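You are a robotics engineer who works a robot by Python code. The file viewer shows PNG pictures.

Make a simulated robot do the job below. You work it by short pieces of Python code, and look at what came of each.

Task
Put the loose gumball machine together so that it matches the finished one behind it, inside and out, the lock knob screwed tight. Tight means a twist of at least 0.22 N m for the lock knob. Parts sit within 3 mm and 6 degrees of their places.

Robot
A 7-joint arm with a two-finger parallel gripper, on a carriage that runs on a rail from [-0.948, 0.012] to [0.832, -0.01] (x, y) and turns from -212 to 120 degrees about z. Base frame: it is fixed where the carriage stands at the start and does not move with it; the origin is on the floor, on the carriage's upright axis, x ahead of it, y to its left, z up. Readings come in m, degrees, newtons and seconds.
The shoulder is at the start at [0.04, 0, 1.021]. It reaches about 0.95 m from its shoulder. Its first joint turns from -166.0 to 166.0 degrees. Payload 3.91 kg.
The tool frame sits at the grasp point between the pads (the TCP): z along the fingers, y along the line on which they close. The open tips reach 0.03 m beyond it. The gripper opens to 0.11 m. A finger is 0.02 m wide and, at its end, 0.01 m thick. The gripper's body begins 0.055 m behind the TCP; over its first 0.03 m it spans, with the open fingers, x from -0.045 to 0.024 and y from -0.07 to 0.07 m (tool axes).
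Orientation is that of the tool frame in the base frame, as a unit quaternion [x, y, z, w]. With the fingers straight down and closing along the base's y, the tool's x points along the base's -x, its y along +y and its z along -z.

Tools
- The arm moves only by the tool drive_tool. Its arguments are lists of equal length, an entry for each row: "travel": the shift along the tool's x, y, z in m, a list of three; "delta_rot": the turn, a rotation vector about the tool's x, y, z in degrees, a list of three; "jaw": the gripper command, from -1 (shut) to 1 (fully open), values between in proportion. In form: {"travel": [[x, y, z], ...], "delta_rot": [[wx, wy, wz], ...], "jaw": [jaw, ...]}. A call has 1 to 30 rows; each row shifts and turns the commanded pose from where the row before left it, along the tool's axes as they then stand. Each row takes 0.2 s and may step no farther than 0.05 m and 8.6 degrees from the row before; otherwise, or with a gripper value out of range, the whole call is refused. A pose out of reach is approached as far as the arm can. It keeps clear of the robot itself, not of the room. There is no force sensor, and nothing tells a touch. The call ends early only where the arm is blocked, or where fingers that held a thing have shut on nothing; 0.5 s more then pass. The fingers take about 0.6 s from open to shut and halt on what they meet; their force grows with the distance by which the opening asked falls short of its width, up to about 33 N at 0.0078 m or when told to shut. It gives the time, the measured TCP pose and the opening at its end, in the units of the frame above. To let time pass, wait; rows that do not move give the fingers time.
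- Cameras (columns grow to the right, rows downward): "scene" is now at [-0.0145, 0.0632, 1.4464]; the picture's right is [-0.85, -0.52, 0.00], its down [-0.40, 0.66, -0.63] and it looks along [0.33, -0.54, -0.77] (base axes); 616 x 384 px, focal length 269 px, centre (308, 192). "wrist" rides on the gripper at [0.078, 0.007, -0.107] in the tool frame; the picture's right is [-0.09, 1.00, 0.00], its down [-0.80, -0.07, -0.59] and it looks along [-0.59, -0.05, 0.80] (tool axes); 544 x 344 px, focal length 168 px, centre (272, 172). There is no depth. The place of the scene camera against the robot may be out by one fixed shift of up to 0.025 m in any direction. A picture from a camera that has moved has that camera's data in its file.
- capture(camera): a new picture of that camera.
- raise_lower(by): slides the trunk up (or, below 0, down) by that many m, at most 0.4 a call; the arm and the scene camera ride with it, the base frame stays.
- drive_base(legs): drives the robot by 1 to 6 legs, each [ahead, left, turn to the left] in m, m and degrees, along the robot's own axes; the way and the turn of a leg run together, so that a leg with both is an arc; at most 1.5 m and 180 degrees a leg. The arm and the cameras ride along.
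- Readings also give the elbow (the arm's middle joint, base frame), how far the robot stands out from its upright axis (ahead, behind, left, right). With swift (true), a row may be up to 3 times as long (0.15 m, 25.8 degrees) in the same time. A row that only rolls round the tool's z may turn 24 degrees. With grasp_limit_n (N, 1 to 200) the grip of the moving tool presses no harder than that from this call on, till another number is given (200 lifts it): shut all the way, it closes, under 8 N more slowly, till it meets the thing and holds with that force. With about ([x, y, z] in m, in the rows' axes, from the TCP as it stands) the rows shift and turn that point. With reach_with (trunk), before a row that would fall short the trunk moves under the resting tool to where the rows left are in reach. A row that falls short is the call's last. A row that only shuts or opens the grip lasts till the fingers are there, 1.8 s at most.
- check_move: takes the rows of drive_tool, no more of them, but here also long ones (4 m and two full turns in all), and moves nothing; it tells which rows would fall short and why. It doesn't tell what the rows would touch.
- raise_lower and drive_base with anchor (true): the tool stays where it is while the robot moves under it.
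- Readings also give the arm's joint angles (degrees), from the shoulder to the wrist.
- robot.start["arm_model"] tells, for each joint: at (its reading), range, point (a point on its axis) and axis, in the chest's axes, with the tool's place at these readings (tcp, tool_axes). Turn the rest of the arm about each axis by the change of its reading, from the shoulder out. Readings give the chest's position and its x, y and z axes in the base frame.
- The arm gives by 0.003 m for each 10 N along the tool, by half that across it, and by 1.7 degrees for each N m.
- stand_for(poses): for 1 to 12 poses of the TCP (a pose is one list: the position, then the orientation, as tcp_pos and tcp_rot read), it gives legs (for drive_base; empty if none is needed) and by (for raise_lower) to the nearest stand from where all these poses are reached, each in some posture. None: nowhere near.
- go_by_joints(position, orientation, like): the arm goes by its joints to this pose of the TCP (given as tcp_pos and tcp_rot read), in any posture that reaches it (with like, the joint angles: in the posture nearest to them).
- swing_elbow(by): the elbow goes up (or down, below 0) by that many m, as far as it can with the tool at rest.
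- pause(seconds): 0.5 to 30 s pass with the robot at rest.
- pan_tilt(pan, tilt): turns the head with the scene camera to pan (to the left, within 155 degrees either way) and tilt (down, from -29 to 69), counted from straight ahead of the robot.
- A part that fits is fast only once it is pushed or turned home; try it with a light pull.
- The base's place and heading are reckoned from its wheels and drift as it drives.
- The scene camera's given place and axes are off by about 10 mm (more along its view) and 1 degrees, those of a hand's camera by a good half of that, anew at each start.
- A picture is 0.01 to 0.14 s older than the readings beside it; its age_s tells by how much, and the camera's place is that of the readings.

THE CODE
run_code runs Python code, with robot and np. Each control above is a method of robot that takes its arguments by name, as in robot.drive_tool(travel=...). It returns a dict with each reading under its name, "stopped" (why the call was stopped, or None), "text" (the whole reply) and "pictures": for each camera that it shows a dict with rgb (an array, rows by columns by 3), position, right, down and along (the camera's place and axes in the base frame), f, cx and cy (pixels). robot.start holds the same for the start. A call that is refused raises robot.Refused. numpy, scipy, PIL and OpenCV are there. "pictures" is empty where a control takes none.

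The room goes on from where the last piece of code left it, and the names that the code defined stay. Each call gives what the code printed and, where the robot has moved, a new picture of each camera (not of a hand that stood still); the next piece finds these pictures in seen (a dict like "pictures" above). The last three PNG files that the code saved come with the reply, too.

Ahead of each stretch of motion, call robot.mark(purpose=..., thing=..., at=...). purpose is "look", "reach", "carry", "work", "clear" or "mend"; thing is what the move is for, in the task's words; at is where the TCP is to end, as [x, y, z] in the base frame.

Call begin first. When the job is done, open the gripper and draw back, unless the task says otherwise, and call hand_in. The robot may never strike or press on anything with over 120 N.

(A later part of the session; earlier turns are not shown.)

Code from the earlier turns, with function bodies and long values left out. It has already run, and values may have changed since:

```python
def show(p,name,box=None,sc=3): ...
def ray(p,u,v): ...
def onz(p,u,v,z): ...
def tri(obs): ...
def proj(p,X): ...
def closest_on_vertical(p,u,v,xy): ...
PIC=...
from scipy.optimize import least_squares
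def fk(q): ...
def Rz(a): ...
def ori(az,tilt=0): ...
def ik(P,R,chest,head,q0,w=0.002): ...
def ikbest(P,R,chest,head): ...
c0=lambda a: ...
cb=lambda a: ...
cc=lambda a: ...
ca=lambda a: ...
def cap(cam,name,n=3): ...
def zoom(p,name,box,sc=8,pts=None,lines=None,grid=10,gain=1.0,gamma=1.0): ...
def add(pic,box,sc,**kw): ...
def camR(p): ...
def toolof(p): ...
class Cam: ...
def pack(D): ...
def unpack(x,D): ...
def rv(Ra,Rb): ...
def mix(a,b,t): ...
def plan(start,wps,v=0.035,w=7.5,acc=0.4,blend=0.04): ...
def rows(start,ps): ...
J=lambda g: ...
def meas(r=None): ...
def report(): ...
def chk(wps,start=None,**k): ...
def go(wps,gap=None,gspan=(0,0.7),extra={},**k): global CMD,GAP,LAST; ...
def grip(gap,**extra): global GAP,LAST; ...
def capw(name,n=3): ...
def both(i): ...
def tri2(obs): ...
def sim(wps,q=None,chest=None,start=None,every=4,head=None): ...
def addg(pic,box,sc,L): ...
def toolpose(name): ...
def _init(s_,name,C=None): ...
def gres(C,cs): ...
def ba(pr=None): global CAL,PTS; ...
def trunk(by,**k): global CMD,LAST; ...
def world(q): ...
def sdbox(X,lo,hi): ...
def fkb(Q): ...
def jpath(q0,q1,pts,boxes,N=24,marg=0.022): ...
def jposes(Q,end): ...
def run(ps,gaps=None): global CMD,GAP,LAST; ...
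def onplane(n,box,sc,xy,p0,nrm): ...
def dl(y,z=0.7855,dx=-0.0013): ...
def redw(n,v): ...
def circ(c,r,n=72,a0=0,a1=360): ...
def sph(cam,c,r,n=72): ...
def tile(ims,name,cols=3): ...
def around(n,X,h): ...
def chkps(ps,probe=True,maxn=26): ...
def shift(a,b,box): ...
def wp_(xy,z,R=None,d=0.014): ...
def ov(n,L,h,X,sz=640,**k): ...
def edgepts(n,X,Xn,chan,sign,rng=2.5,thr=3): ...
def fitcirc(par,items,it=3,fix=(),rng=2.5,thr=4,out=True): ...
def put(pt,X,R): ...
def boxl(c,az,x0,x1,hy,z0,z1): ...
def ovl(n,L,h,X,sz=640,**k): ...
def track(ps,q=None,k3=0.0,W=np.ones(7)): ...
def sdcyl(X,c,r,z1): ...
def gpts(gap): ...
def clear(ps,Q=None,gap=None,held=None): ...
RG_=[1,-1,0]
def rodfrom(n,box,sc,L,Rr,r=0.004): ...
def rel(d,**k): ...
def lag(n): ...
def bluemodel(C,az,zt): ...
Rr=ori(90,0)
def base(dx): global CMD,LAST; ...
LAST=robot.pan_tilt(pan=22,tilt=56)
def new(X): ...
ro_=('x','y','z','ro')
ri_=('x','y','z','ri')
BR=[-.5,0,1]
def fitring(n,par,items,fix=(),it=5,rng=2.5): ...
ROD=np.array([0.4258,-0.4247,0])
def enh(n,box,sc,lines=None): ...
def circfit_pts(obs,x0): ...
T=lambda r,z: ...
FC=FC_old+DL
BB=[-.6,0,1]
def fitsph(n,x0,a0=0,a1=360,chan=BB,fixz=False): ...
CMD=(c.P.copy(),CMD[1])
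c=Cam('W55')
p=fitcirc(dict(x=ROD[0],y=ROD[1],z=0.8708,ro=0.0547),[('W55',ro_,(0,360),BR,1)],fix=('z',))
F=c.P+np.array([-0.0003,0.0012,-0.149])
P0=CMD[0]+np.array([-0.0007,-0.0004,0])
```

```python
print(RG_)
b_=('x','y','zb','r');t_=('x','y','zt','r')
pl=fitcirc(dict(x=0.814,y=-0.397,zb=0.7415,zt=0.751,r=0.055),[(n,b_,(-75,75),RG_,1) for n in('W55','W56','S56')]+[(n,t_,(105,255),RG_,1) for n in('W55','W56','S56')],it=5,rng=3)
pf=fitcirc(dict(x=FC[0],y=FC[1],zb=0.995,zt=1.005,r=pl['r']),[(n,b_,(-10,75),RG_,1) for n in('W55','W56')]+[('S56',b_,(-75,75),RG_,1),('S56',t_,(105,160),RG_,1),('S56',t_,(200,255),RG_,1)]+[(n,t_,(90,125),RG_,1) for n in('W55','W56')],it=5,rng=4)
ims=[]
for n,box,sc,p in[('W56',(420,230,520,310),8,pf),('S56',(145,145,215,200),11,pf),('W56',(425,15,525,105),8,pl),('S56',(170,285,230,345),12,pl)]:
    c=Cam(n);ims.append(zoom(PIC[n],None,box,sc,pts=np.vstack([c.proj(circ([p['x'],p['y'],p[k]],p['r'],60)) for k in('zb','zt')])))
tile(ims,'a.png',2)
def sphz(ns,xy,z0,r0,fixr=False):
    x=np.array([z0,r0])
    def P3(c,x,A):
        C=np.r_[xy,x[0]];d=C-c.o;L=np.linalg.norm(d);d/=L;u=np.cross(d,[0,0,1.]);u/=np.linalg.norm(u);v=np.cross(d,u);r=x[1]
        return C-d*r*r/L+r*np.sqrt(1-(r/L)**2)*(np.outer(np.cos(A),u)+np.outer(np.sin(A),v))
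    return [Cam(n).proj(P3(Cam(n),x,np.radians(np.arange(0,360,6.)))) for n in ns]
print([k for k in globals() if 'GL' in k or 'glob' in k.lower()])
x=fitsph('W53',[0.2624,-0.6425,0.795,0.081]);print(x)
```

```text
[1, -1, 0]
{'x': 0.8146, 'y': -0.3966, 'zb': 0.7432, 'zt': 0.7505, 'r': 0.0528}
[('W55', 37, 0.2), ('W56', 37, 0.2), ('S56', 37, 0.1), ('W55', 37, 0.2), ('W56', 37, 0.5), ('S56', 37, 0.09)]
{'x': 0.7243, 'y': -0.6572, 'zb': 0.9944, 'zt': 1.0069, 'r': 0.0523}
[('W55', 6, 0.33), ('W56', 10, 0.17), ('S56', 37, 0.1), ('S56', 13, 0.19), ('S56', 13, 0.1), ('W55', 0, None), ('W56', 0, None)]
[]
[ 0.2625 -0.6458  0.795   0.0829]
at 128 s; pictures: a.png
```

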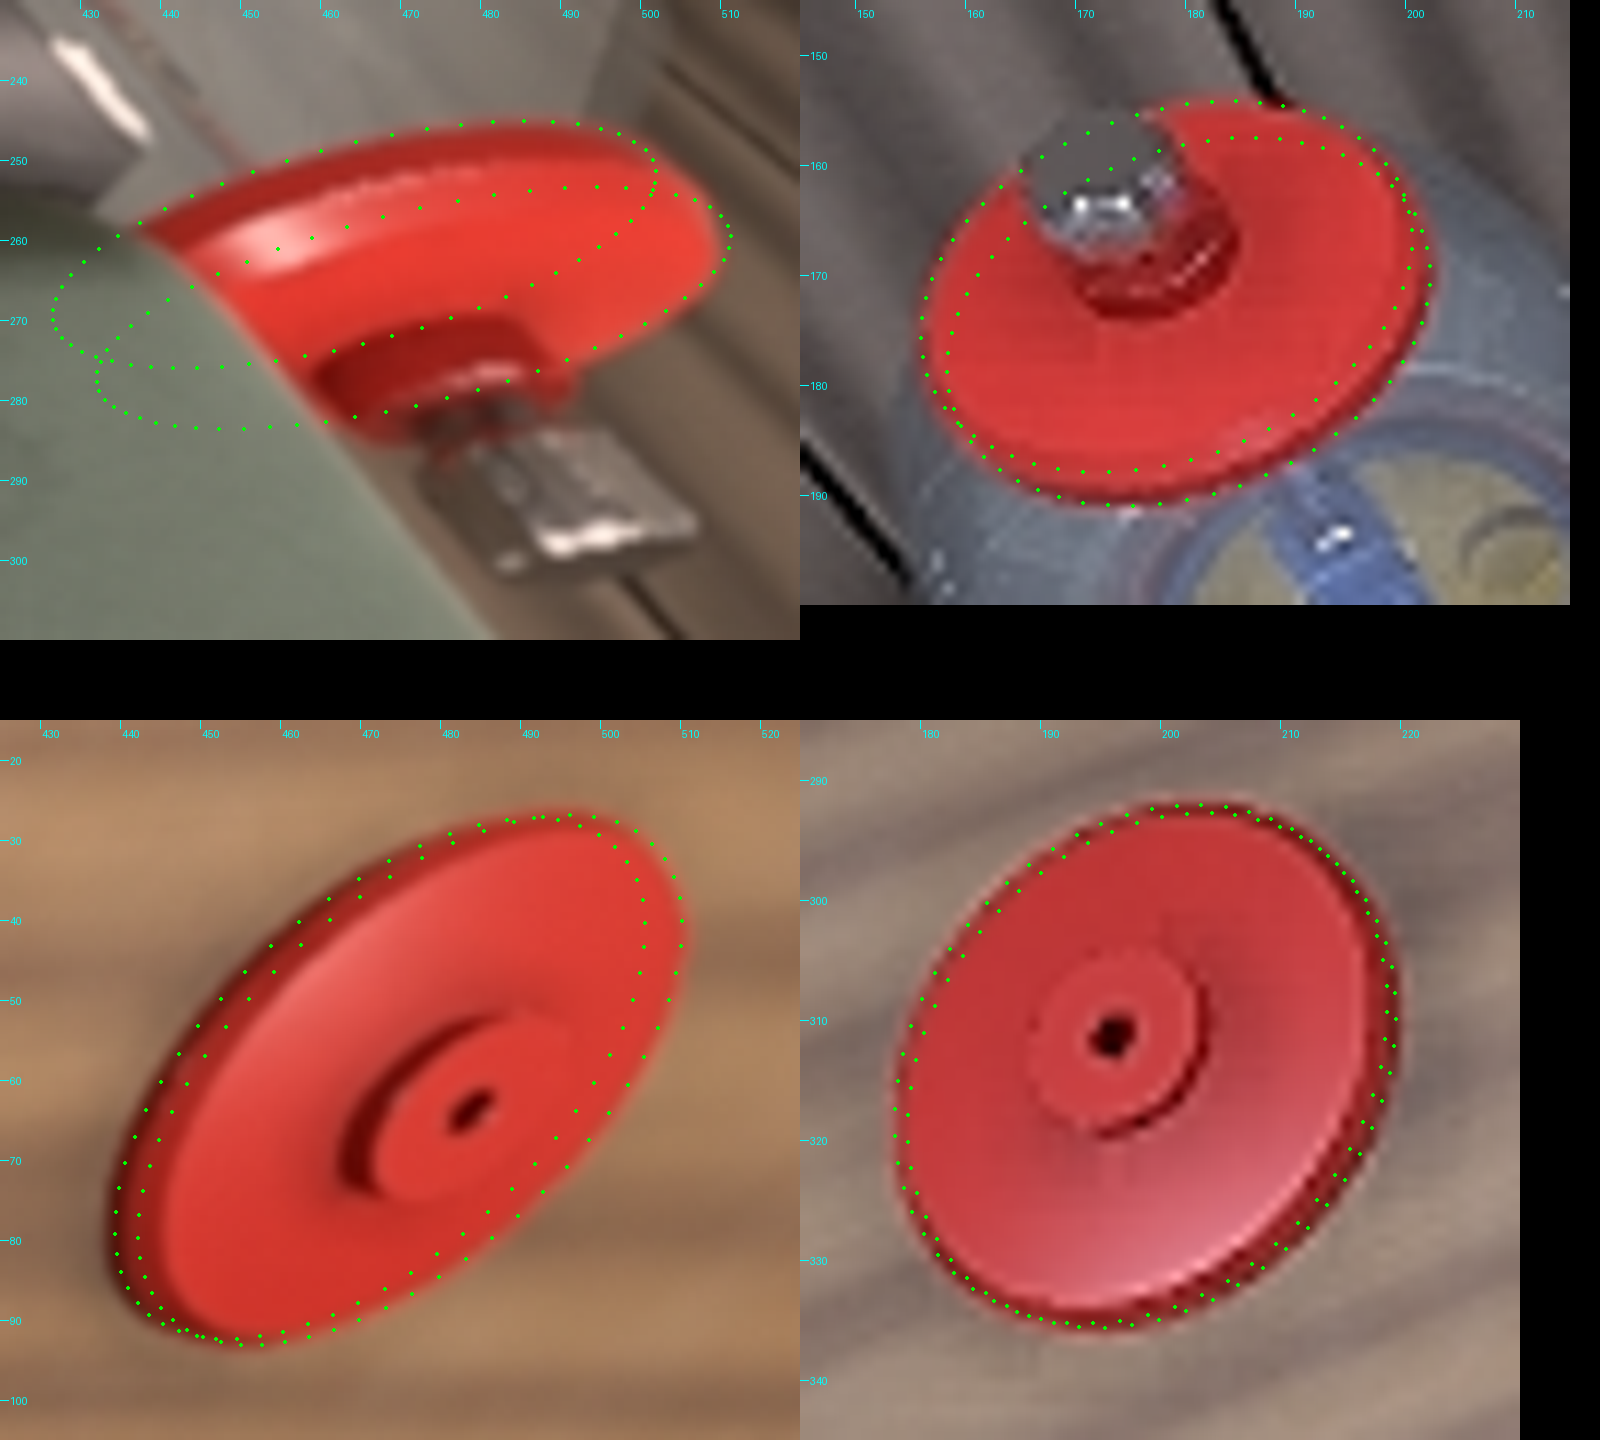

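```python
def sph2(items,x0,free=(0,1,2,3),rng=2.5,thr=2):
    x=np.array(x0,float);free=list(free)
    def P3(c,x,A):
        d=x[:3]-c.o;L=np.linalg.norm(d);d/=L;u=np.cross(d,[0,0,1.]);u/=np.linalg.norm(u);v=np.cross(d,u);r=x[3]
        return x[:3]-d*r*r/L+r*np.sqrt(1-(r/L)**2)*(np.outer(np.cos(A),u)+np.outer(np.sin(A),v))
    for it in range(5):
        E=[]
        for n,(a0,a1),ch,sg in items:
            c=Cam(n);A=np.radians(np.arange(a0,a1,2.));e,nr,ok=edgepts(n,P3(c,x,A),P3(c,x,A+.01),ch,sg,rng,thr);E.append((c,A[ok],e[ok],nr[ok]))
        def f(p):
            y=x.copy();y[free]=p;return np.concatenate([((c.proj(P3(c,y,A))-e)*nr).sum(1) for c,A,e,nr in E])
        o=least_squares(f,x[free],loss='cauchy',f_scale=.4,x_scale=1e-3);x[free]=o.x
    print(x.round(4),len(o.fun),np.median(np.abs(o.fun)).round(2));return x,(lambda n:Cam(n).proj(P3(Cam(n),x,np.radians(np.arange(0,360,6.)))))
x1,f1=sph2([('S56',(-40,30),BB,0),('S56',(160,215),BB,0)],[0.426,-0.425,0.929,0.082],free=(0,2,3))
x2,f2=sph2([('S56',(-50,30),BB,0),('S56',(150,215),BB,0)],[FC[0],FC[1],0.929,0.082],free=(0,2,3))
x3,f3=sph2([('S53',(-25,40),BB,0),('S53',(140,215),BB,0)],[0.2624,-0.6425,0.795,0.082],free=(0,2,3))
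print('centre above foot',x3[2]-0.7415)
tile([zoom(PIC['S56'],None,(285,170,375,265),8,pts=f1('S56')),zoom(PIC['S56'],None,(145,145,235,240),8,pts=f2('S56')),zoom(PIC['S53'],None,(295,110,385,205),8,pts=f3('S53')),zoom(PIC['W55'],None,(370,160,510,300),5.4,pts=f2('W55'))],'a.png',2)
```

```text
[ 0.4261 -0.425   0.9305  0.0817] 59 0.28
[ 0.7254 -0.6589  0.9341  0.0825] 68 0.7
[ 0.2643 -0.6425  0.8048  0.0817] 70 0.58
centre above foot 0.06326361543900016
at 128 s; pictures: a.png
```

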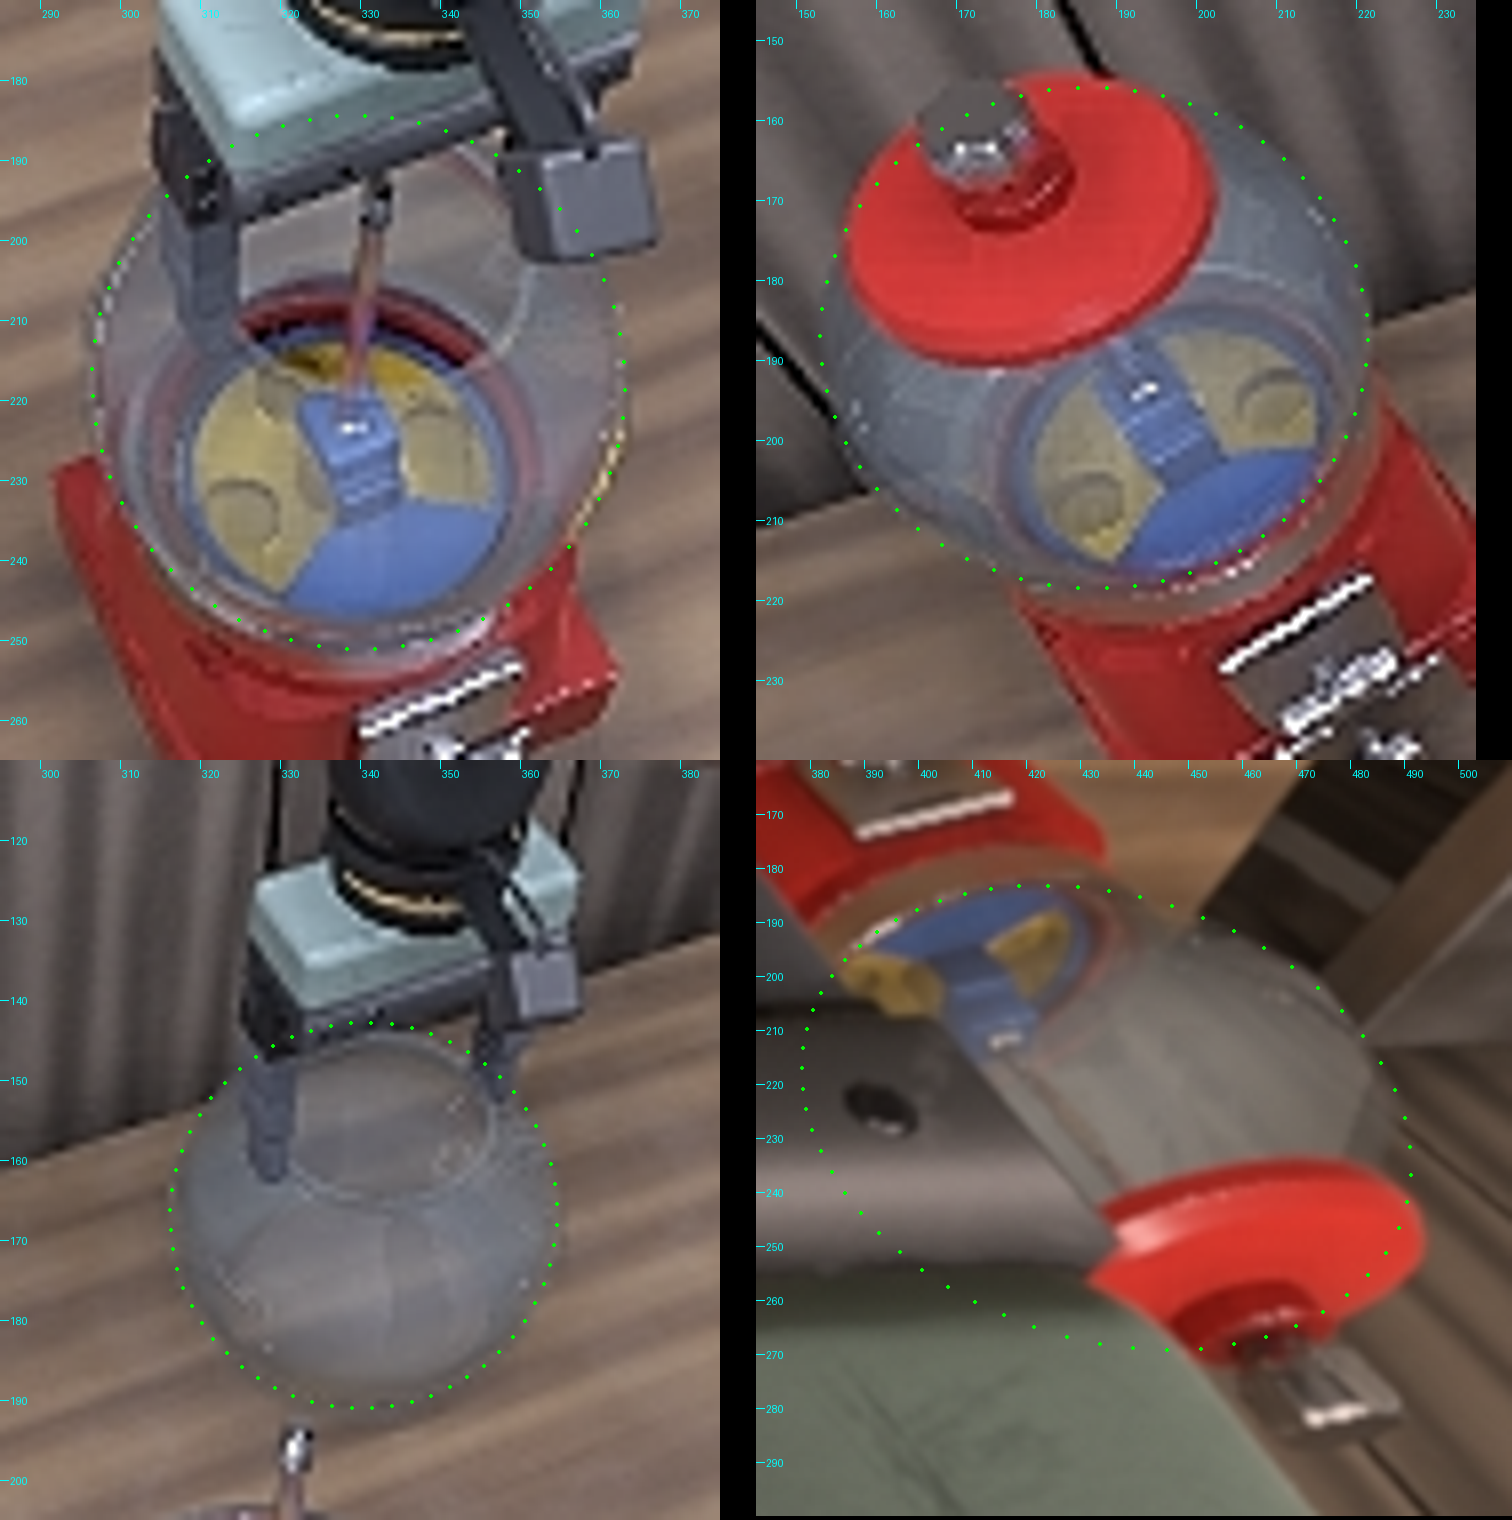

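```python
LID=np.array([0.8145,-0.3967,0.7674])
P1=CMD[0]+np.array([0,0,0.0036])
wps=[((P1[0],P1[1],1.105),Rr,0.025,0.025),((0.62,-0.41,1.105),Rr,0.04,0.07),((LID[0],LID[1],0.92),Rr,0.04,0.05),((LID[0],LID[1],0.815),Rr,0.03)]
ps=plan((P1,Rr),wps);Q=track(ps);print(len(ps),Q[::4].round(0));clear(ps[4:],Q[4:],0.108)
if chkps(ps):
    robot.mark(purpose='clear',thing='globe',at=[P1[0],P1[1],1.105])
    run([(P1,Rr),(P1,Rr)],[0,0.108])
    both(57)
    robot.mark(purpose='reach',thing='lid',at=[LID[0],LID[1],0.789])
    go(wps,gap=0.056,gspan=(0.4,0.9));both(58)
    tile([zoom(PIC['W57'],None,(195,40,355,205),4.5),zoom(PIC['S58'],None,(285,170,375,265),8),zoom(PIC['W58'],None,(195,60,355,205),5)],'a.png',2)
```

```text
20 [[  3.  19.  46. 124. -19.  44.   9.]
 [  5.   9.  53. 120.  -9.  54.   6.]
 [-15.  15.  58. 120. -15.  53.  35.]
 [-43.  32.  47. 117. -33.  45.  64.]
 [-61.  48.  35. 110. -45.  37.  78.]]
hand {'rod': (0.036, 0), 'body': (0.179, 6), 'foot': (0.192, 8), 'fin': (0.127, 9), 'finfoot': (0.126, 15), 'globe': (0.27, 0), 'table': (0.043, 15), 'wall': (0.322, 0)}
arm {'rod': (0.174, 0), 'body': (0.281, 15), 'foot': (0.27, 15), 'fin': (0.143, 15), 'finfoot': (0.173, 15), 'globe': (0.402, 0), 'table': (0.179, 15), 'wall': (0.33, 0)}
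20 every row is in reach
t 128.6 stop None tcp [ 0.4262 -0.4259  1.0246] err mm [ 0.3  0.7 -0.5] rot err(base) [ 0.08 -0.24  0.08] gap 0.1081 q [3.0, 19.5, 45.8, 124.4, -20.1, 43.6, 9.7] chest [0.5184, -0.007, 1.1172]
W57 cam-derived err mm [-0.4  0.9  0.9] [ 0.04 -0.11  0.02]
20 rows t 133.1 stop None tcp [ 0.8142 -0.3973  0.8157] err mm [-0.3 -0.6  0.7] rot err(base) [0.08 0.08 0.08] gap 0.0561 q [-65.2, 53.8, 29.1, 107.8, -48.4, 31.7, 81.0] chest [0.5177, -0.0077, 1.1157]
W58 cam-derived err mm [ 0.2 -1.6  0.4] [0.03 0.12 0.12]
at 133 s; pictures: scene, wrist, a.png
```

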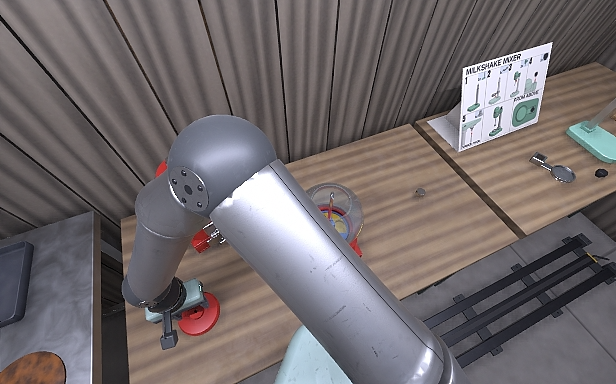

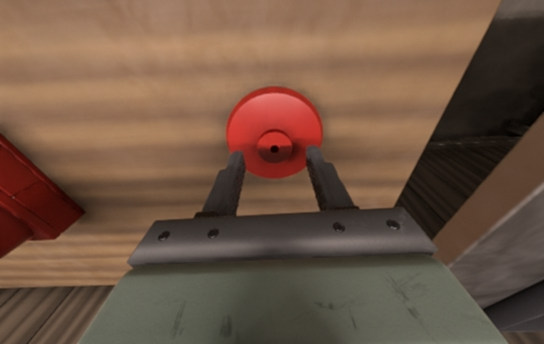

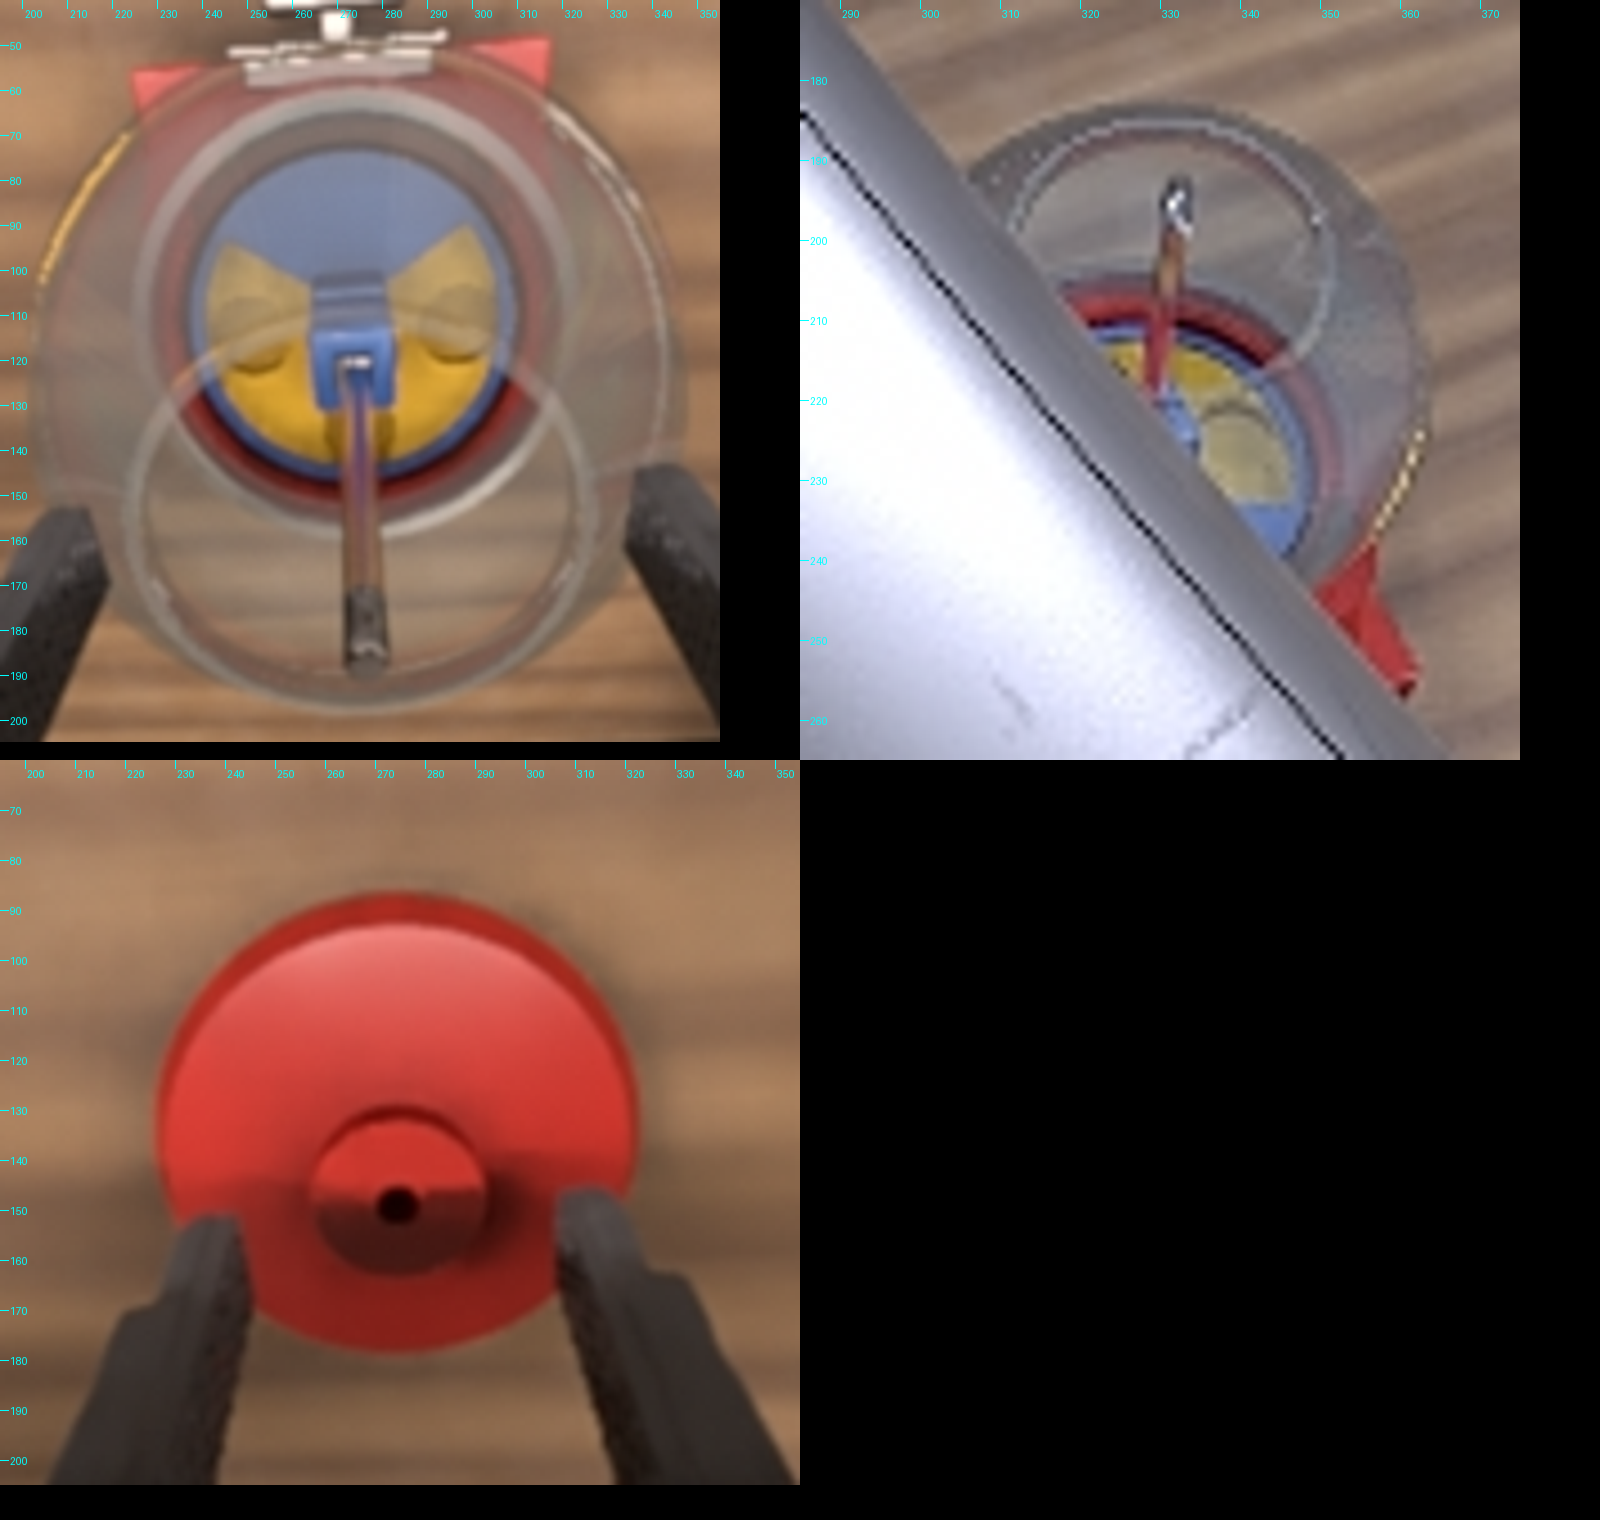

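```python
c=Cam('W58');print(c.P,CMD[0])
RR=[1,0,0];GG=[0,1,0]
p=fitcirc(dict(x=0.8145,y=-0.3967,zb=0.7415,r=0.053),[('W58',b_,(-70,70),GG,-1)],fix=('zb',))
p=fitcirc(dict(x=0.8145,y=-0.3967,zb=0.7415,zt=0.753,r=0.053),[('W58',b_,(-70,70),RG_,1),('W58',t_,(140,220),RG_,1),('W58',t_,(-70,70),RR,1)],fix=('zb',))
q=fitcirc(dict(x=p['x'],y=p['y'],z=0.7674,ro=0.017,ri=0.0045,z0=0.76),[('W58',ro_,(-55,55),RR,1),('W58',ro_,(130,230),RR,-1),('W58',ri_,(0,360),RR,-1),('W58',('x','y','z0','ro'),(-50,50),RR,-1)],fix=('y',))
tile([zoom(PIC['W58'],None,(220,80,330,185),7,pts=np.vstack([c.proj(circ([p['x'],p['y'],p[k]],p['r'],60)) for k in('zb','zt')])),zoom(PIC['W58'],None,(250,120,300,170),15,gamma=0.7,pts=np.vstack([c.proj(circ([q['x'],q['y'],q[k]],q[r],30)) for k,r in(('z','ro'),('z0','ro'),('z','ri'))]))],'a.png',2)
c=Cam('W57');g=fitcirc(dict(x=0.426,y=-0.4255,z=1.003,ro=0.047,ri=0.0437),[('W57',ro_,(150,210),BB,1),('W57',ri_,(-40,40),[1,1,1],0)],fix=('ro','ri'));print(c.P)
```

```text
[ 0.8145 -0.3974  0.8154] [ 0.8145 -0.3967  0.815 ]
{'x': 0.814, 'y': -0.3984, 'zb': 0.7415, 'r': 0.0541}
[('W58', 35, 0.21)]
{'x': 0.814, 'y': -0.4001, 'zb': 0.7415, 'zt': 0.7441, 'r': 0.0553}
[('W58', 35, 0.09), ('W58', 20, 0.09), ('W58', 30, 0.86)]
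{'x': 0.814, 'y': -0.4001, 'z': 0.7639, 'ro': 0.0184, 'ri': 0.0042, 'z0': 0.7546}
[('W58', 27, 0.21), ('W58', 24, 0.32), ('W58', 90, 0.11), ('W58', 25, 0.07)]
{'x': 0.4256, 'y': -0.4266, 'z': 1.0027, 'ro': 0.047, 'ri': 0.0437}
[('W57', 15, 0.09), ('W57', 17, 0.33)]
[ 0.4259 -0.4261  1.0252]
at 133 s; pictures: a.png
```

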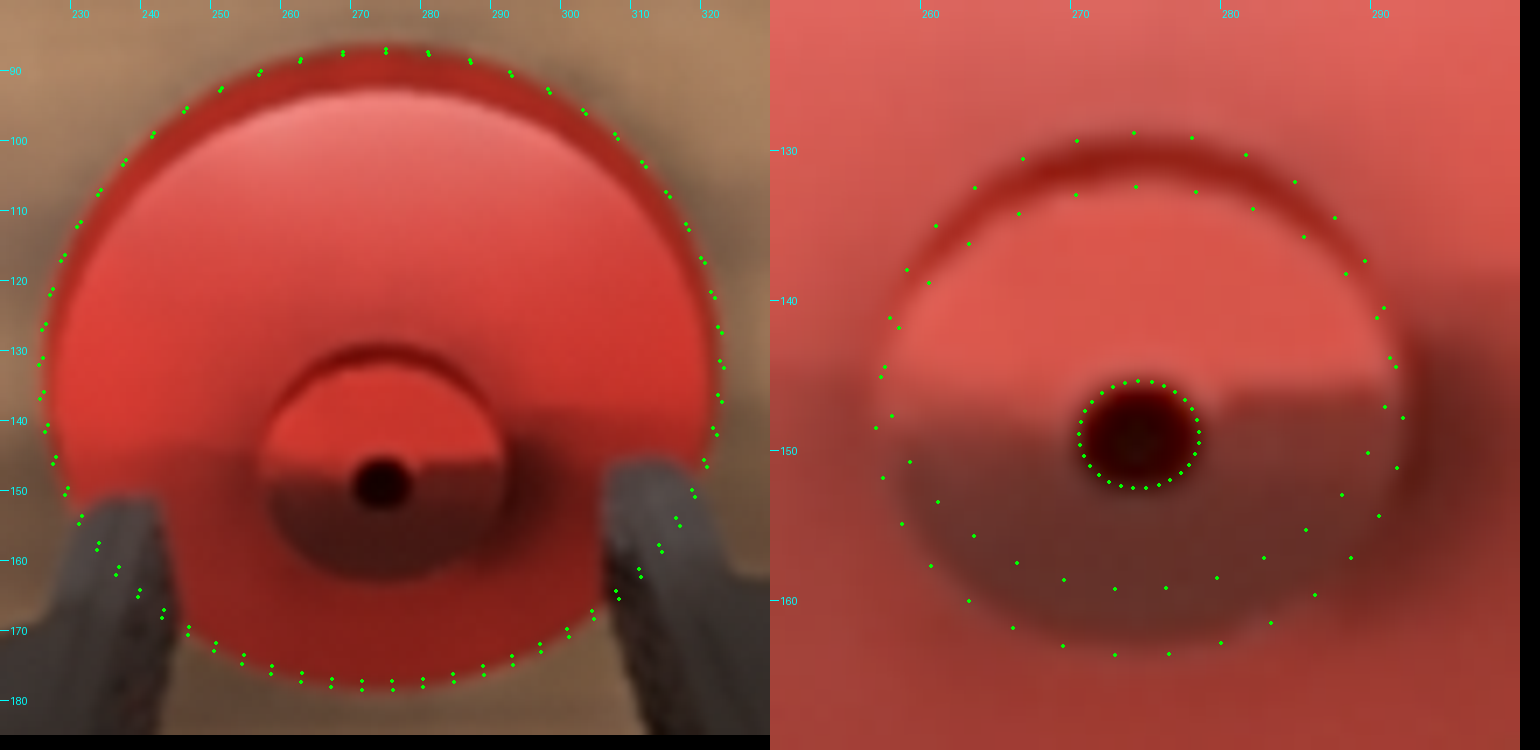

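```python
def dark(n,u,v,r=4):
    a=PIC[n]['rgb'][...,0];U,V=np.meshgrid(np.arange(int(u)-r,int(u)+r+1),np.arange(int(v)-r,int(v)+r+1));s=a[V,U];w=np.clip((np.median(np.r_[s[0],s[-1]])+s.min())/2+20-s,0,None);return ((U+.5)*w).sum()/w.sum(),((V+.5)*w).sum()/w.sum()
obs={'W58':(274.6,149.1),'W56':dark('W56',483.5,64,5),'W55':dark('W55',471.5,64,5),'S56':dark('S56',196,311.3)}
print(obs)
def trin(obs):
    def f(X): return np.concatenate([Cam(n).proj(X[None])[0]-np.array(uv) for n,uv in obs.items()])
    o=least_squares(f,[0.6,-0.4,0.77],x_scale=1e-3);print(o.x.round(4),o.fun.round(2));return o.x
H=trin(obs)
c=Cam('W58');print(c.onz(274.6,149.1,0.7674))
q=fitcirc(dict(x=H[0],y=H[1],z=H[2],ro=0.018,ri=0.0045,z0=0.758),[('W58',ro_,(-55,55),RR,1),('W58',ro_,(130,230),RR,-1),('W58',ri_,(0,360),RR,-1),('W58',('x','y','z0','ro'),(-50,50),RR,-1)],fix=('z',))
p=fitcirc(dict(x=q['x'],y=q['y'],zb=0.7415,zt=0.755,r=0.053,r2=0.05),[('W58',b_,(-70,70),RG_,1),('W58',('x','y','zt','r2'),(150,210),RG_,1),('W58',('x','y','zt','r2'),(-70,70),RR,1)],fix=('zb','y'),rng=2)
```

```text
{'W58': (274.6, 149.1), 'W56': (np.float64(483.81286133221624), np.float64(63.85601173020528)), 'W55': (np.float64(471.88043896804), np.float64(63.79745860608394)), 'S56': (np.float64(196.1185112634672), np.float64(311.4505386875612))}
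[ 0.8141 -0.3971  0.7688] [-0.01 -0.37 -0.13  0.36  0.48  0.16  0.3  -0.32]
[ 0.814  -0.3983  0.7674]
{'x': 0.8141, 'y': -0.3974, 'z': 0.7688, 'ro': 0.0179, 'ri': 0.0041, 'z0': 0.7598}
[('W58', 27, 0.21), ('W58', 24, 0.31), ('W58', 90, 0.11), ('W58', 25, 0.09)]
{'x': 0.8141, 'y': -0.3974, 'zb': 0.7415, 'zt': 0.7545, 'r': 0.0531, 'r2': 0.0498}
[('W58', 35, 0.29), ('W58', 15, 0.11), ('W58', 35, 0.1)]
at 133 s; pictures: none, as the robot has not moved
```

```python
c=Cam('W58');d=np.array([0.8141,-0.3976,0.7902])-c.P
go([(CMD[0]+d,Rr,0.01)],gap=0.046,acc=0.2)
grip(0.0)
both(59);print(lag('W59')*1e3)
c=Cam('W59');print(c.P)
q=fitcirc(dict(x=c.P[0],y=c.P[1],z=0.7685,ro=0.018,ri=0.0045),[('W59',ro_,(-45,45),RR,1),('W59',ro_,(140,220),RR,-1),('W59',ri_,(0,360),RR,-1)],fix=('z',))
zoom(PIC['W59'],'a.png',(205,80,345,205),7)
```

```text
4 rows t 134.3 stop None tcp [ 0.8156 -0.3971  0.7911] err mm [ 1.5 -0.2  1.3] rot err(base) [0.08 0.08 0.08] gap 0.0462 q [-67.0, 56.5, 26.8, 106.6, -49.8, 29.5, 82.2] chest [0.5178, -0.0078, 1.1157]
t 135.1 stop None tcp [ 0.8156 -0.3969  0.791 ] err mm [ 1.5 -0.   1.2] rot err(base) [0.08 0.08 0.08] gap 0.033 q [-67.0, 56.5, 26.7, 106.6, -49.9, 29.5, 82.2] chest [0.5178, -0.0078, 1.1157]
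W59 cam-derived err mm [ 0.5 -2.4  0.9] [-0.02  0.12  0.08]
[ 0.9757 -1.1951  1.0301]
[ 0.8148 -0.3977  0.7905]
{'x': 0.8146, 'y': -0.3977, 'z': 0.7685, 'ro': 0.0178, 'ri': 0.0043}
[('W59', 22, 0.2), ('W59', 20, 0.29), ('W59', 90, 0.1)]
at 135 s; pictures: scene, wrist, a.png
```

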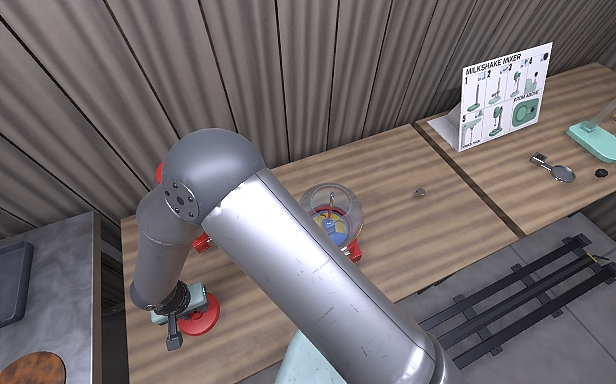

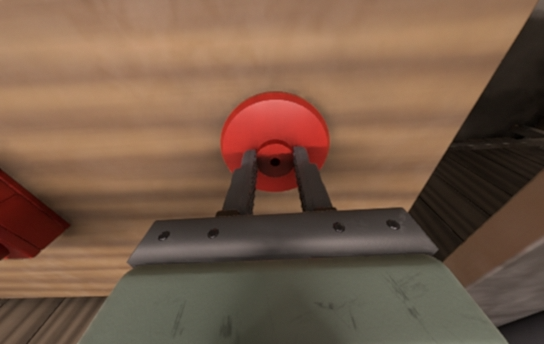

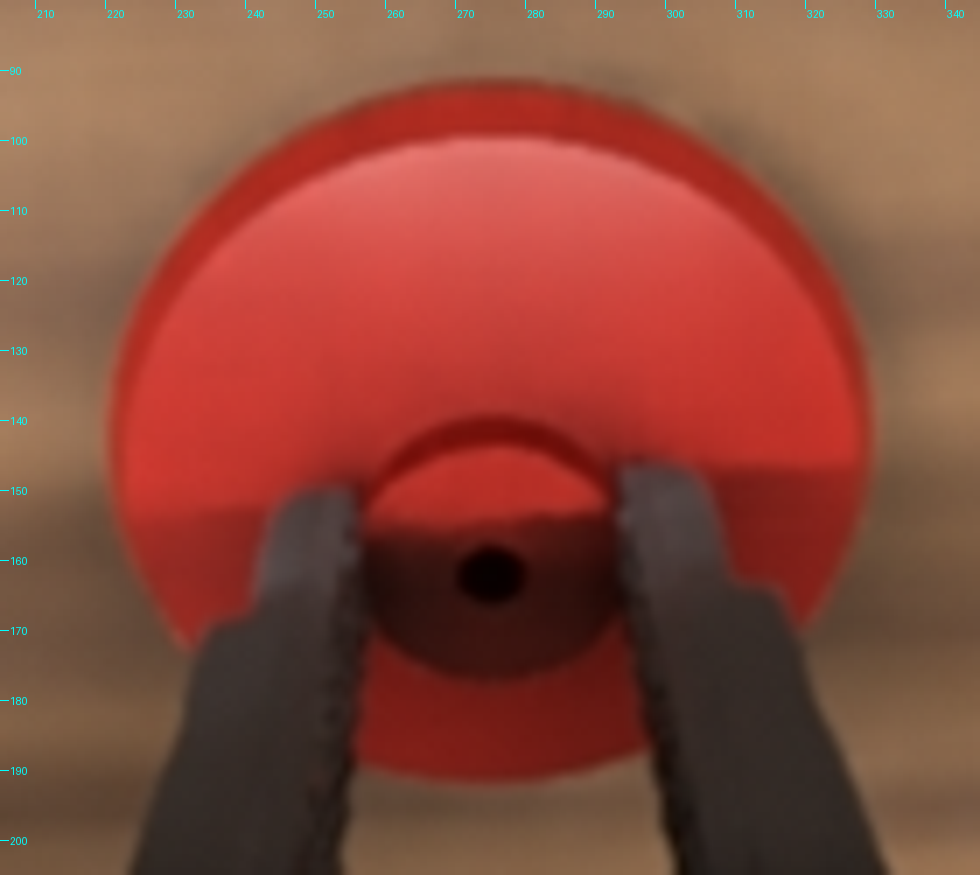

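```python
robot.mark(purpose='carry',thing='lid',at=[0.426,-0.425,1.044])
CMD=(Cam('W59').P.copy(),CMD[1])
rel([0,0,0.012],v=0.005,acc=0.15);capw('W60')
s,cc=shift('W59','W60',(235,95,315,185));print(s,cc)
if np.abs(s).max()<0.4 and LAST['finger_gap']>0.031:
    wps=[((CMD[0][0],CMD[0][1],0.88),Rr,0.025,0.06),((0.62,-0.42,1.103),Rr,0.03,0.07),((0.426+0.066,-0.4252,1.103),Rr,0.025)]
    ps=plan(CMD,wps,acc=0.2);Q=track(ps);held=np.vstack([circ([0,0,0.049],0.054,16)]);clear(ps,Q,0.035,held=held)
    if chkps(ps):
        go(wps,acc=0.2);both(61);print(shift('W59','W61',(235,95,315,185)))
        tile([zoom(PIC['W61'],None,(150,40,350,220),4),zoom(PIC['S61'],None,(270,150,380,265),7)],'a.png',2)
```

```text
4 rows t 136.2 stop None tcp [ 0.8134 -0.3961  0.8029] err mm [-1.4  1.6  0.4] rot err(base) [-0.08  0.08  0.08] gap 0.033 q [-66.2, 55.0, 27.6, 107.5, -49.0, 30.2, 81.5] chest [0.5178, -0.0078, 1.1157]
W60 cam-derived err mm [-2.2  0.9 -0.3] [0.08 0.09 0.01]
[ 0.   -0.03] 0.998
hand {'rod': (0.017, 21), 'body': (0.163, 11), 'foot': (0.172, 9), 'fin': (0.113, 10), 'finfoot': (0.108, 5), 'globe': (0.26, 21), 'table': (0.015, 0), 'wall': (0.32, 21)}
arm {'rod': (0.177, 21), 'body': (0.279, 0), 'foot': (0.267, 0), 'fin': (0.14, 7), 'finfoot': (0.167, 0), 'globe': (0.407, 21), 'table': (0.169, 0), 'wall': (0.328, 21)}
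22 every row is in reach
22 rows t 141.1 stop None tcp [ 0.4914 -0.4249  1.1027] err mm [-0.6  0.3 -0.3] rot err(base) [0.08 0.08 0.08] gap 0.033 q [3.0, 10.1, 54.1, 120.2, -10.2, 54.4, 10.4] chest [0.5182, -0.0061, 1.1163]
W61 cam-derived err mm [-1.  -2.1 -0.3] [0.1  0.17 0.1 ]
(array([0.1 , 0.32], dtype=float32), 0.949)
at 141 s; pictures: scene, wrist, a.png
```

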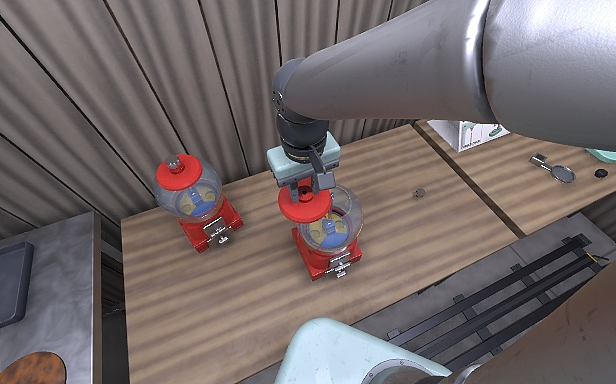

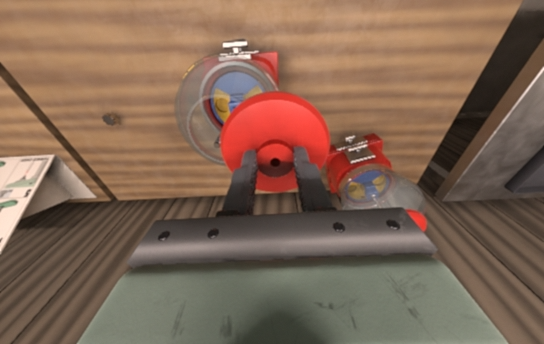

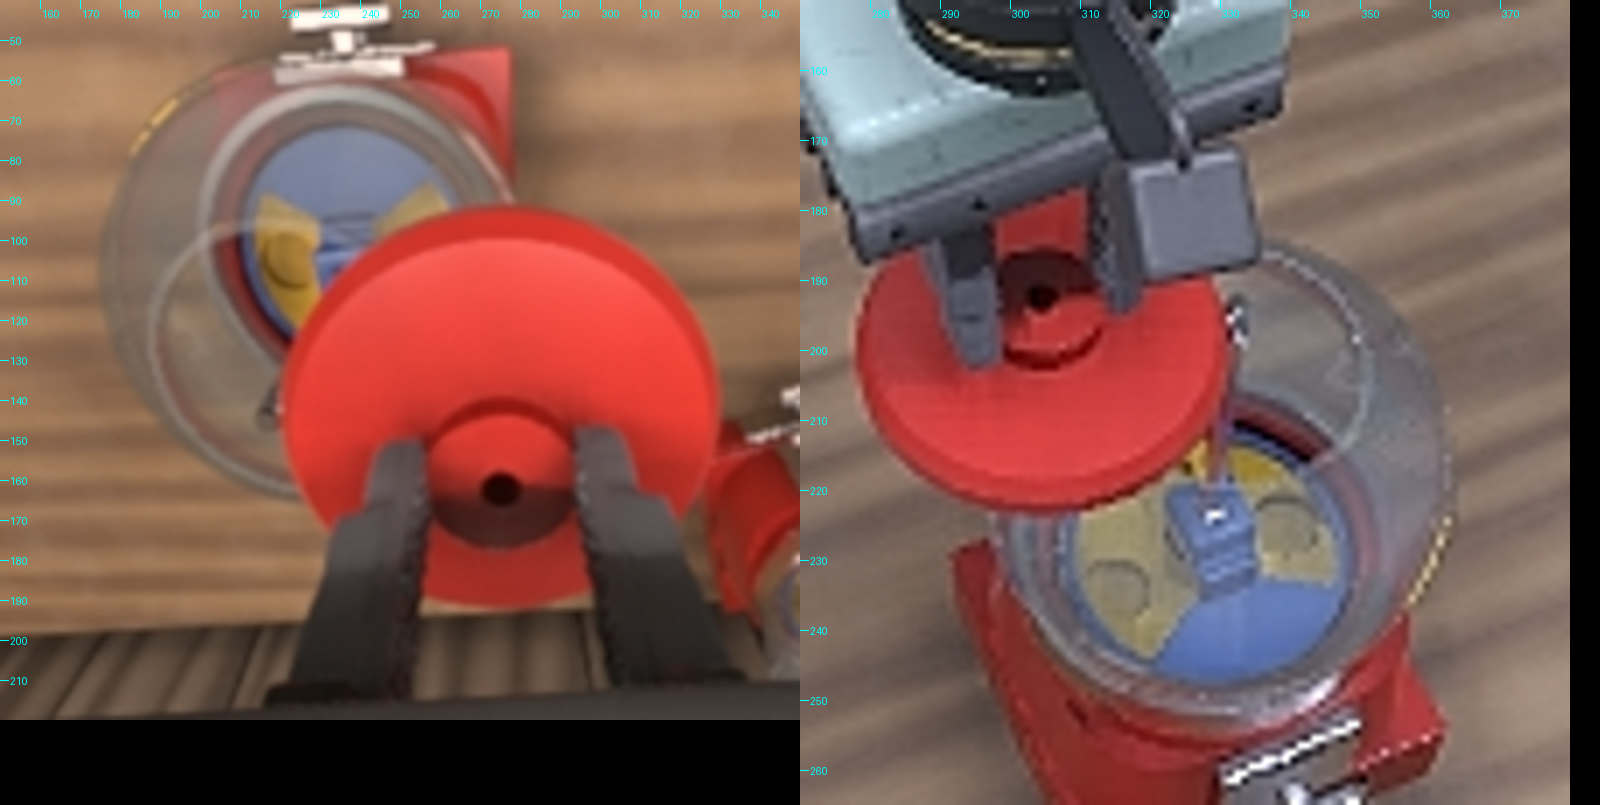

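```python
c=Cam('W61');print(c.P,CMD[0])
q=fitcirc(dict(x=c.P[0],y=c.P[1],z=c.P[2]-0.022,ro=0.018,ri=0.0045),[('W61',ro_,(-45,45),RR,1),('W61',ro_,(140,220),RR,-1),('W61',ri_,(0,360),RR,-1)],fix=('z',))
print('hole in hand',q['x']-c.P[0],q['y']-c.P[1])
p=fitcirc(dict(x=ROD[0],y=ROD[1],z=0.8708,ro=0.0551),[('W61',ro_,(-10,150),BR,1)],fix=('z','ro'))
T0=np.array([0.4262,-0.4252,1.0394])
ims=[]
for n in('W61','W55','W56','W57'):
    cc=Cam(n);u=cc.proj(T0[None])[0].astype(int);ims.append(zoom(PIC[n],None,(u[0]-12,u[1]-16,u[0]+12,u[1]+8),20,gain=1.5,pts=np.vstack([cc.proj(circ(T0,0.0031,16)),cc.proj(circ(T0-[0,0,.001],0.004,24))]),grid=5))
tile(ims,'a.png',2)
cs=Cam('S61');print('scene: hole',cs.onz(*dark('S61',304.7,192.3,3),c.P[2]-0.022),'hand',c.P)
```

```text
[ 0.4915 -0.4258  1.1028] [ 0.492  -0.4252  1.103 ]
{'x': 0.4914, 'y': -0.4261, 'z': 1.0808, 'ro': 0.0181, 'ri': 0.0044}
[('W61', 22, 0.21), ('W61', 20, 0.88), ('W61', 90, 0.1)]
hole in hand -5.41561940405888e-05 -0.0002607610737029309
{'x': 0.4253, 'y': -0.4254, 'z': 0.8708, 'ro': 0.0551}
[('W61', 40, 0.1)]
scene: hole [ 0.4921 -0.4275  1.0808] hand [ 0.4915 -0.4258  1.1028]
at 141 s; pictures: a.png
```

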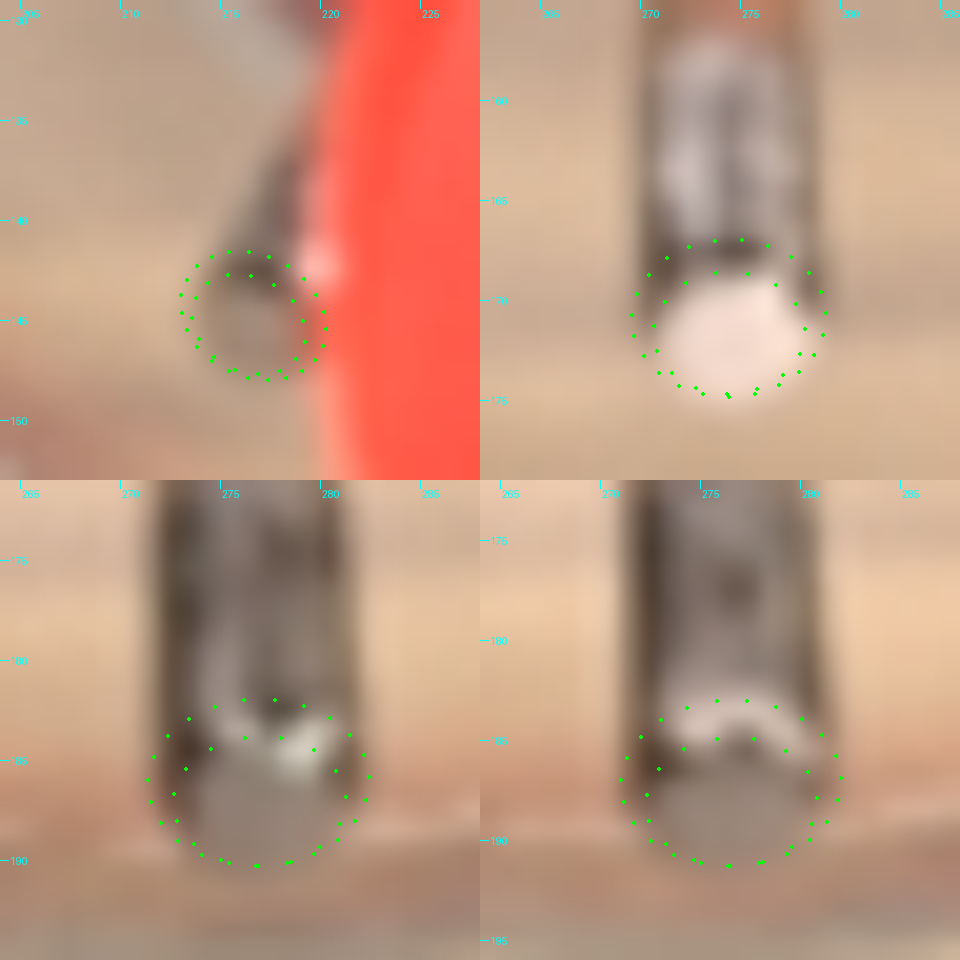

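```python
TIP=np.array([0.4262,-0.4252,1.0394])
d=np.array([0.4263,-0.4250,0])-c.P*[1,1,0];P=CMD[0]+d
go([((P[0],P[1],1.103),Rr,0.018,0.012),((P[0],P[1],1.084),Rr,0.008)],acc=0.2);both(62)
c=Cam('W62');print(c.P,CMD[0])
p=fitcirc(dict(x=ROD[0],y=ROD[1],z=0.8708,ro=0.0551),[('W62',ro_,(-65,65),BR,1)],fix=('z','ro'))
for n in('W55','W56','W57','W61'): fitcirc(dict(x=ROD[0],y=ROD[1],z=0.8708,ro=0.0551),[(n,ro_,(-65,65),BR,1)],fix=('z','ro'))
tile([zoom(PIC['W62'],None,(180,40,380,220),4),zoom(PIC['S62'],None,(270,150,380,265),7)],'a.png',2)
```

```text
8 rows t 143.0 stop None tcp [ 0.4254 -0.4234  1.083 ] err mm [-1.4  1.  -1. ] rot err(base) [0.08 0.08 0.08] gap 0.033 q [10.6, 12.7, 52.8, 121.3, -13.1, 51.7, 3.4] chest [0.518, -0.0071, 1.1168]
W62 cam-derived err mm [-2.2  0.9 -1.8] [0.1  0.13 0.05]
[ 0.425  -0.4235  1.0826] [ 0.4268 -0.4244  1.084 ]
{'x': 0.4251, 'y': -0.4252, 'z': 0.8708, 'ro': 0.0551}
[('W62', 32, 0.09)]
{'x': 0.4258, 'y': -0.4255, 'z': 0.8708, 'ro': 0.0551}
[('W55', 32, 0.09)]
{'x': 0.426, 'y': -0.4254, 'z': 0.8708, 'ro': 0.0551}
[('W56', 32, 0.1)]
{'x': 0.4257, 'y': -0.4252, 'z': 0.8708, 'ro': 0.0551}
[('W57', 32, 0.09)]
{'x': 0.4258, 'y': -0.4254, 'z': 0.8708, 'ro': 0.0551}
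[('W61', 23, 0.11)]
at 143 s; pictures: scene, wrist, a.png
```

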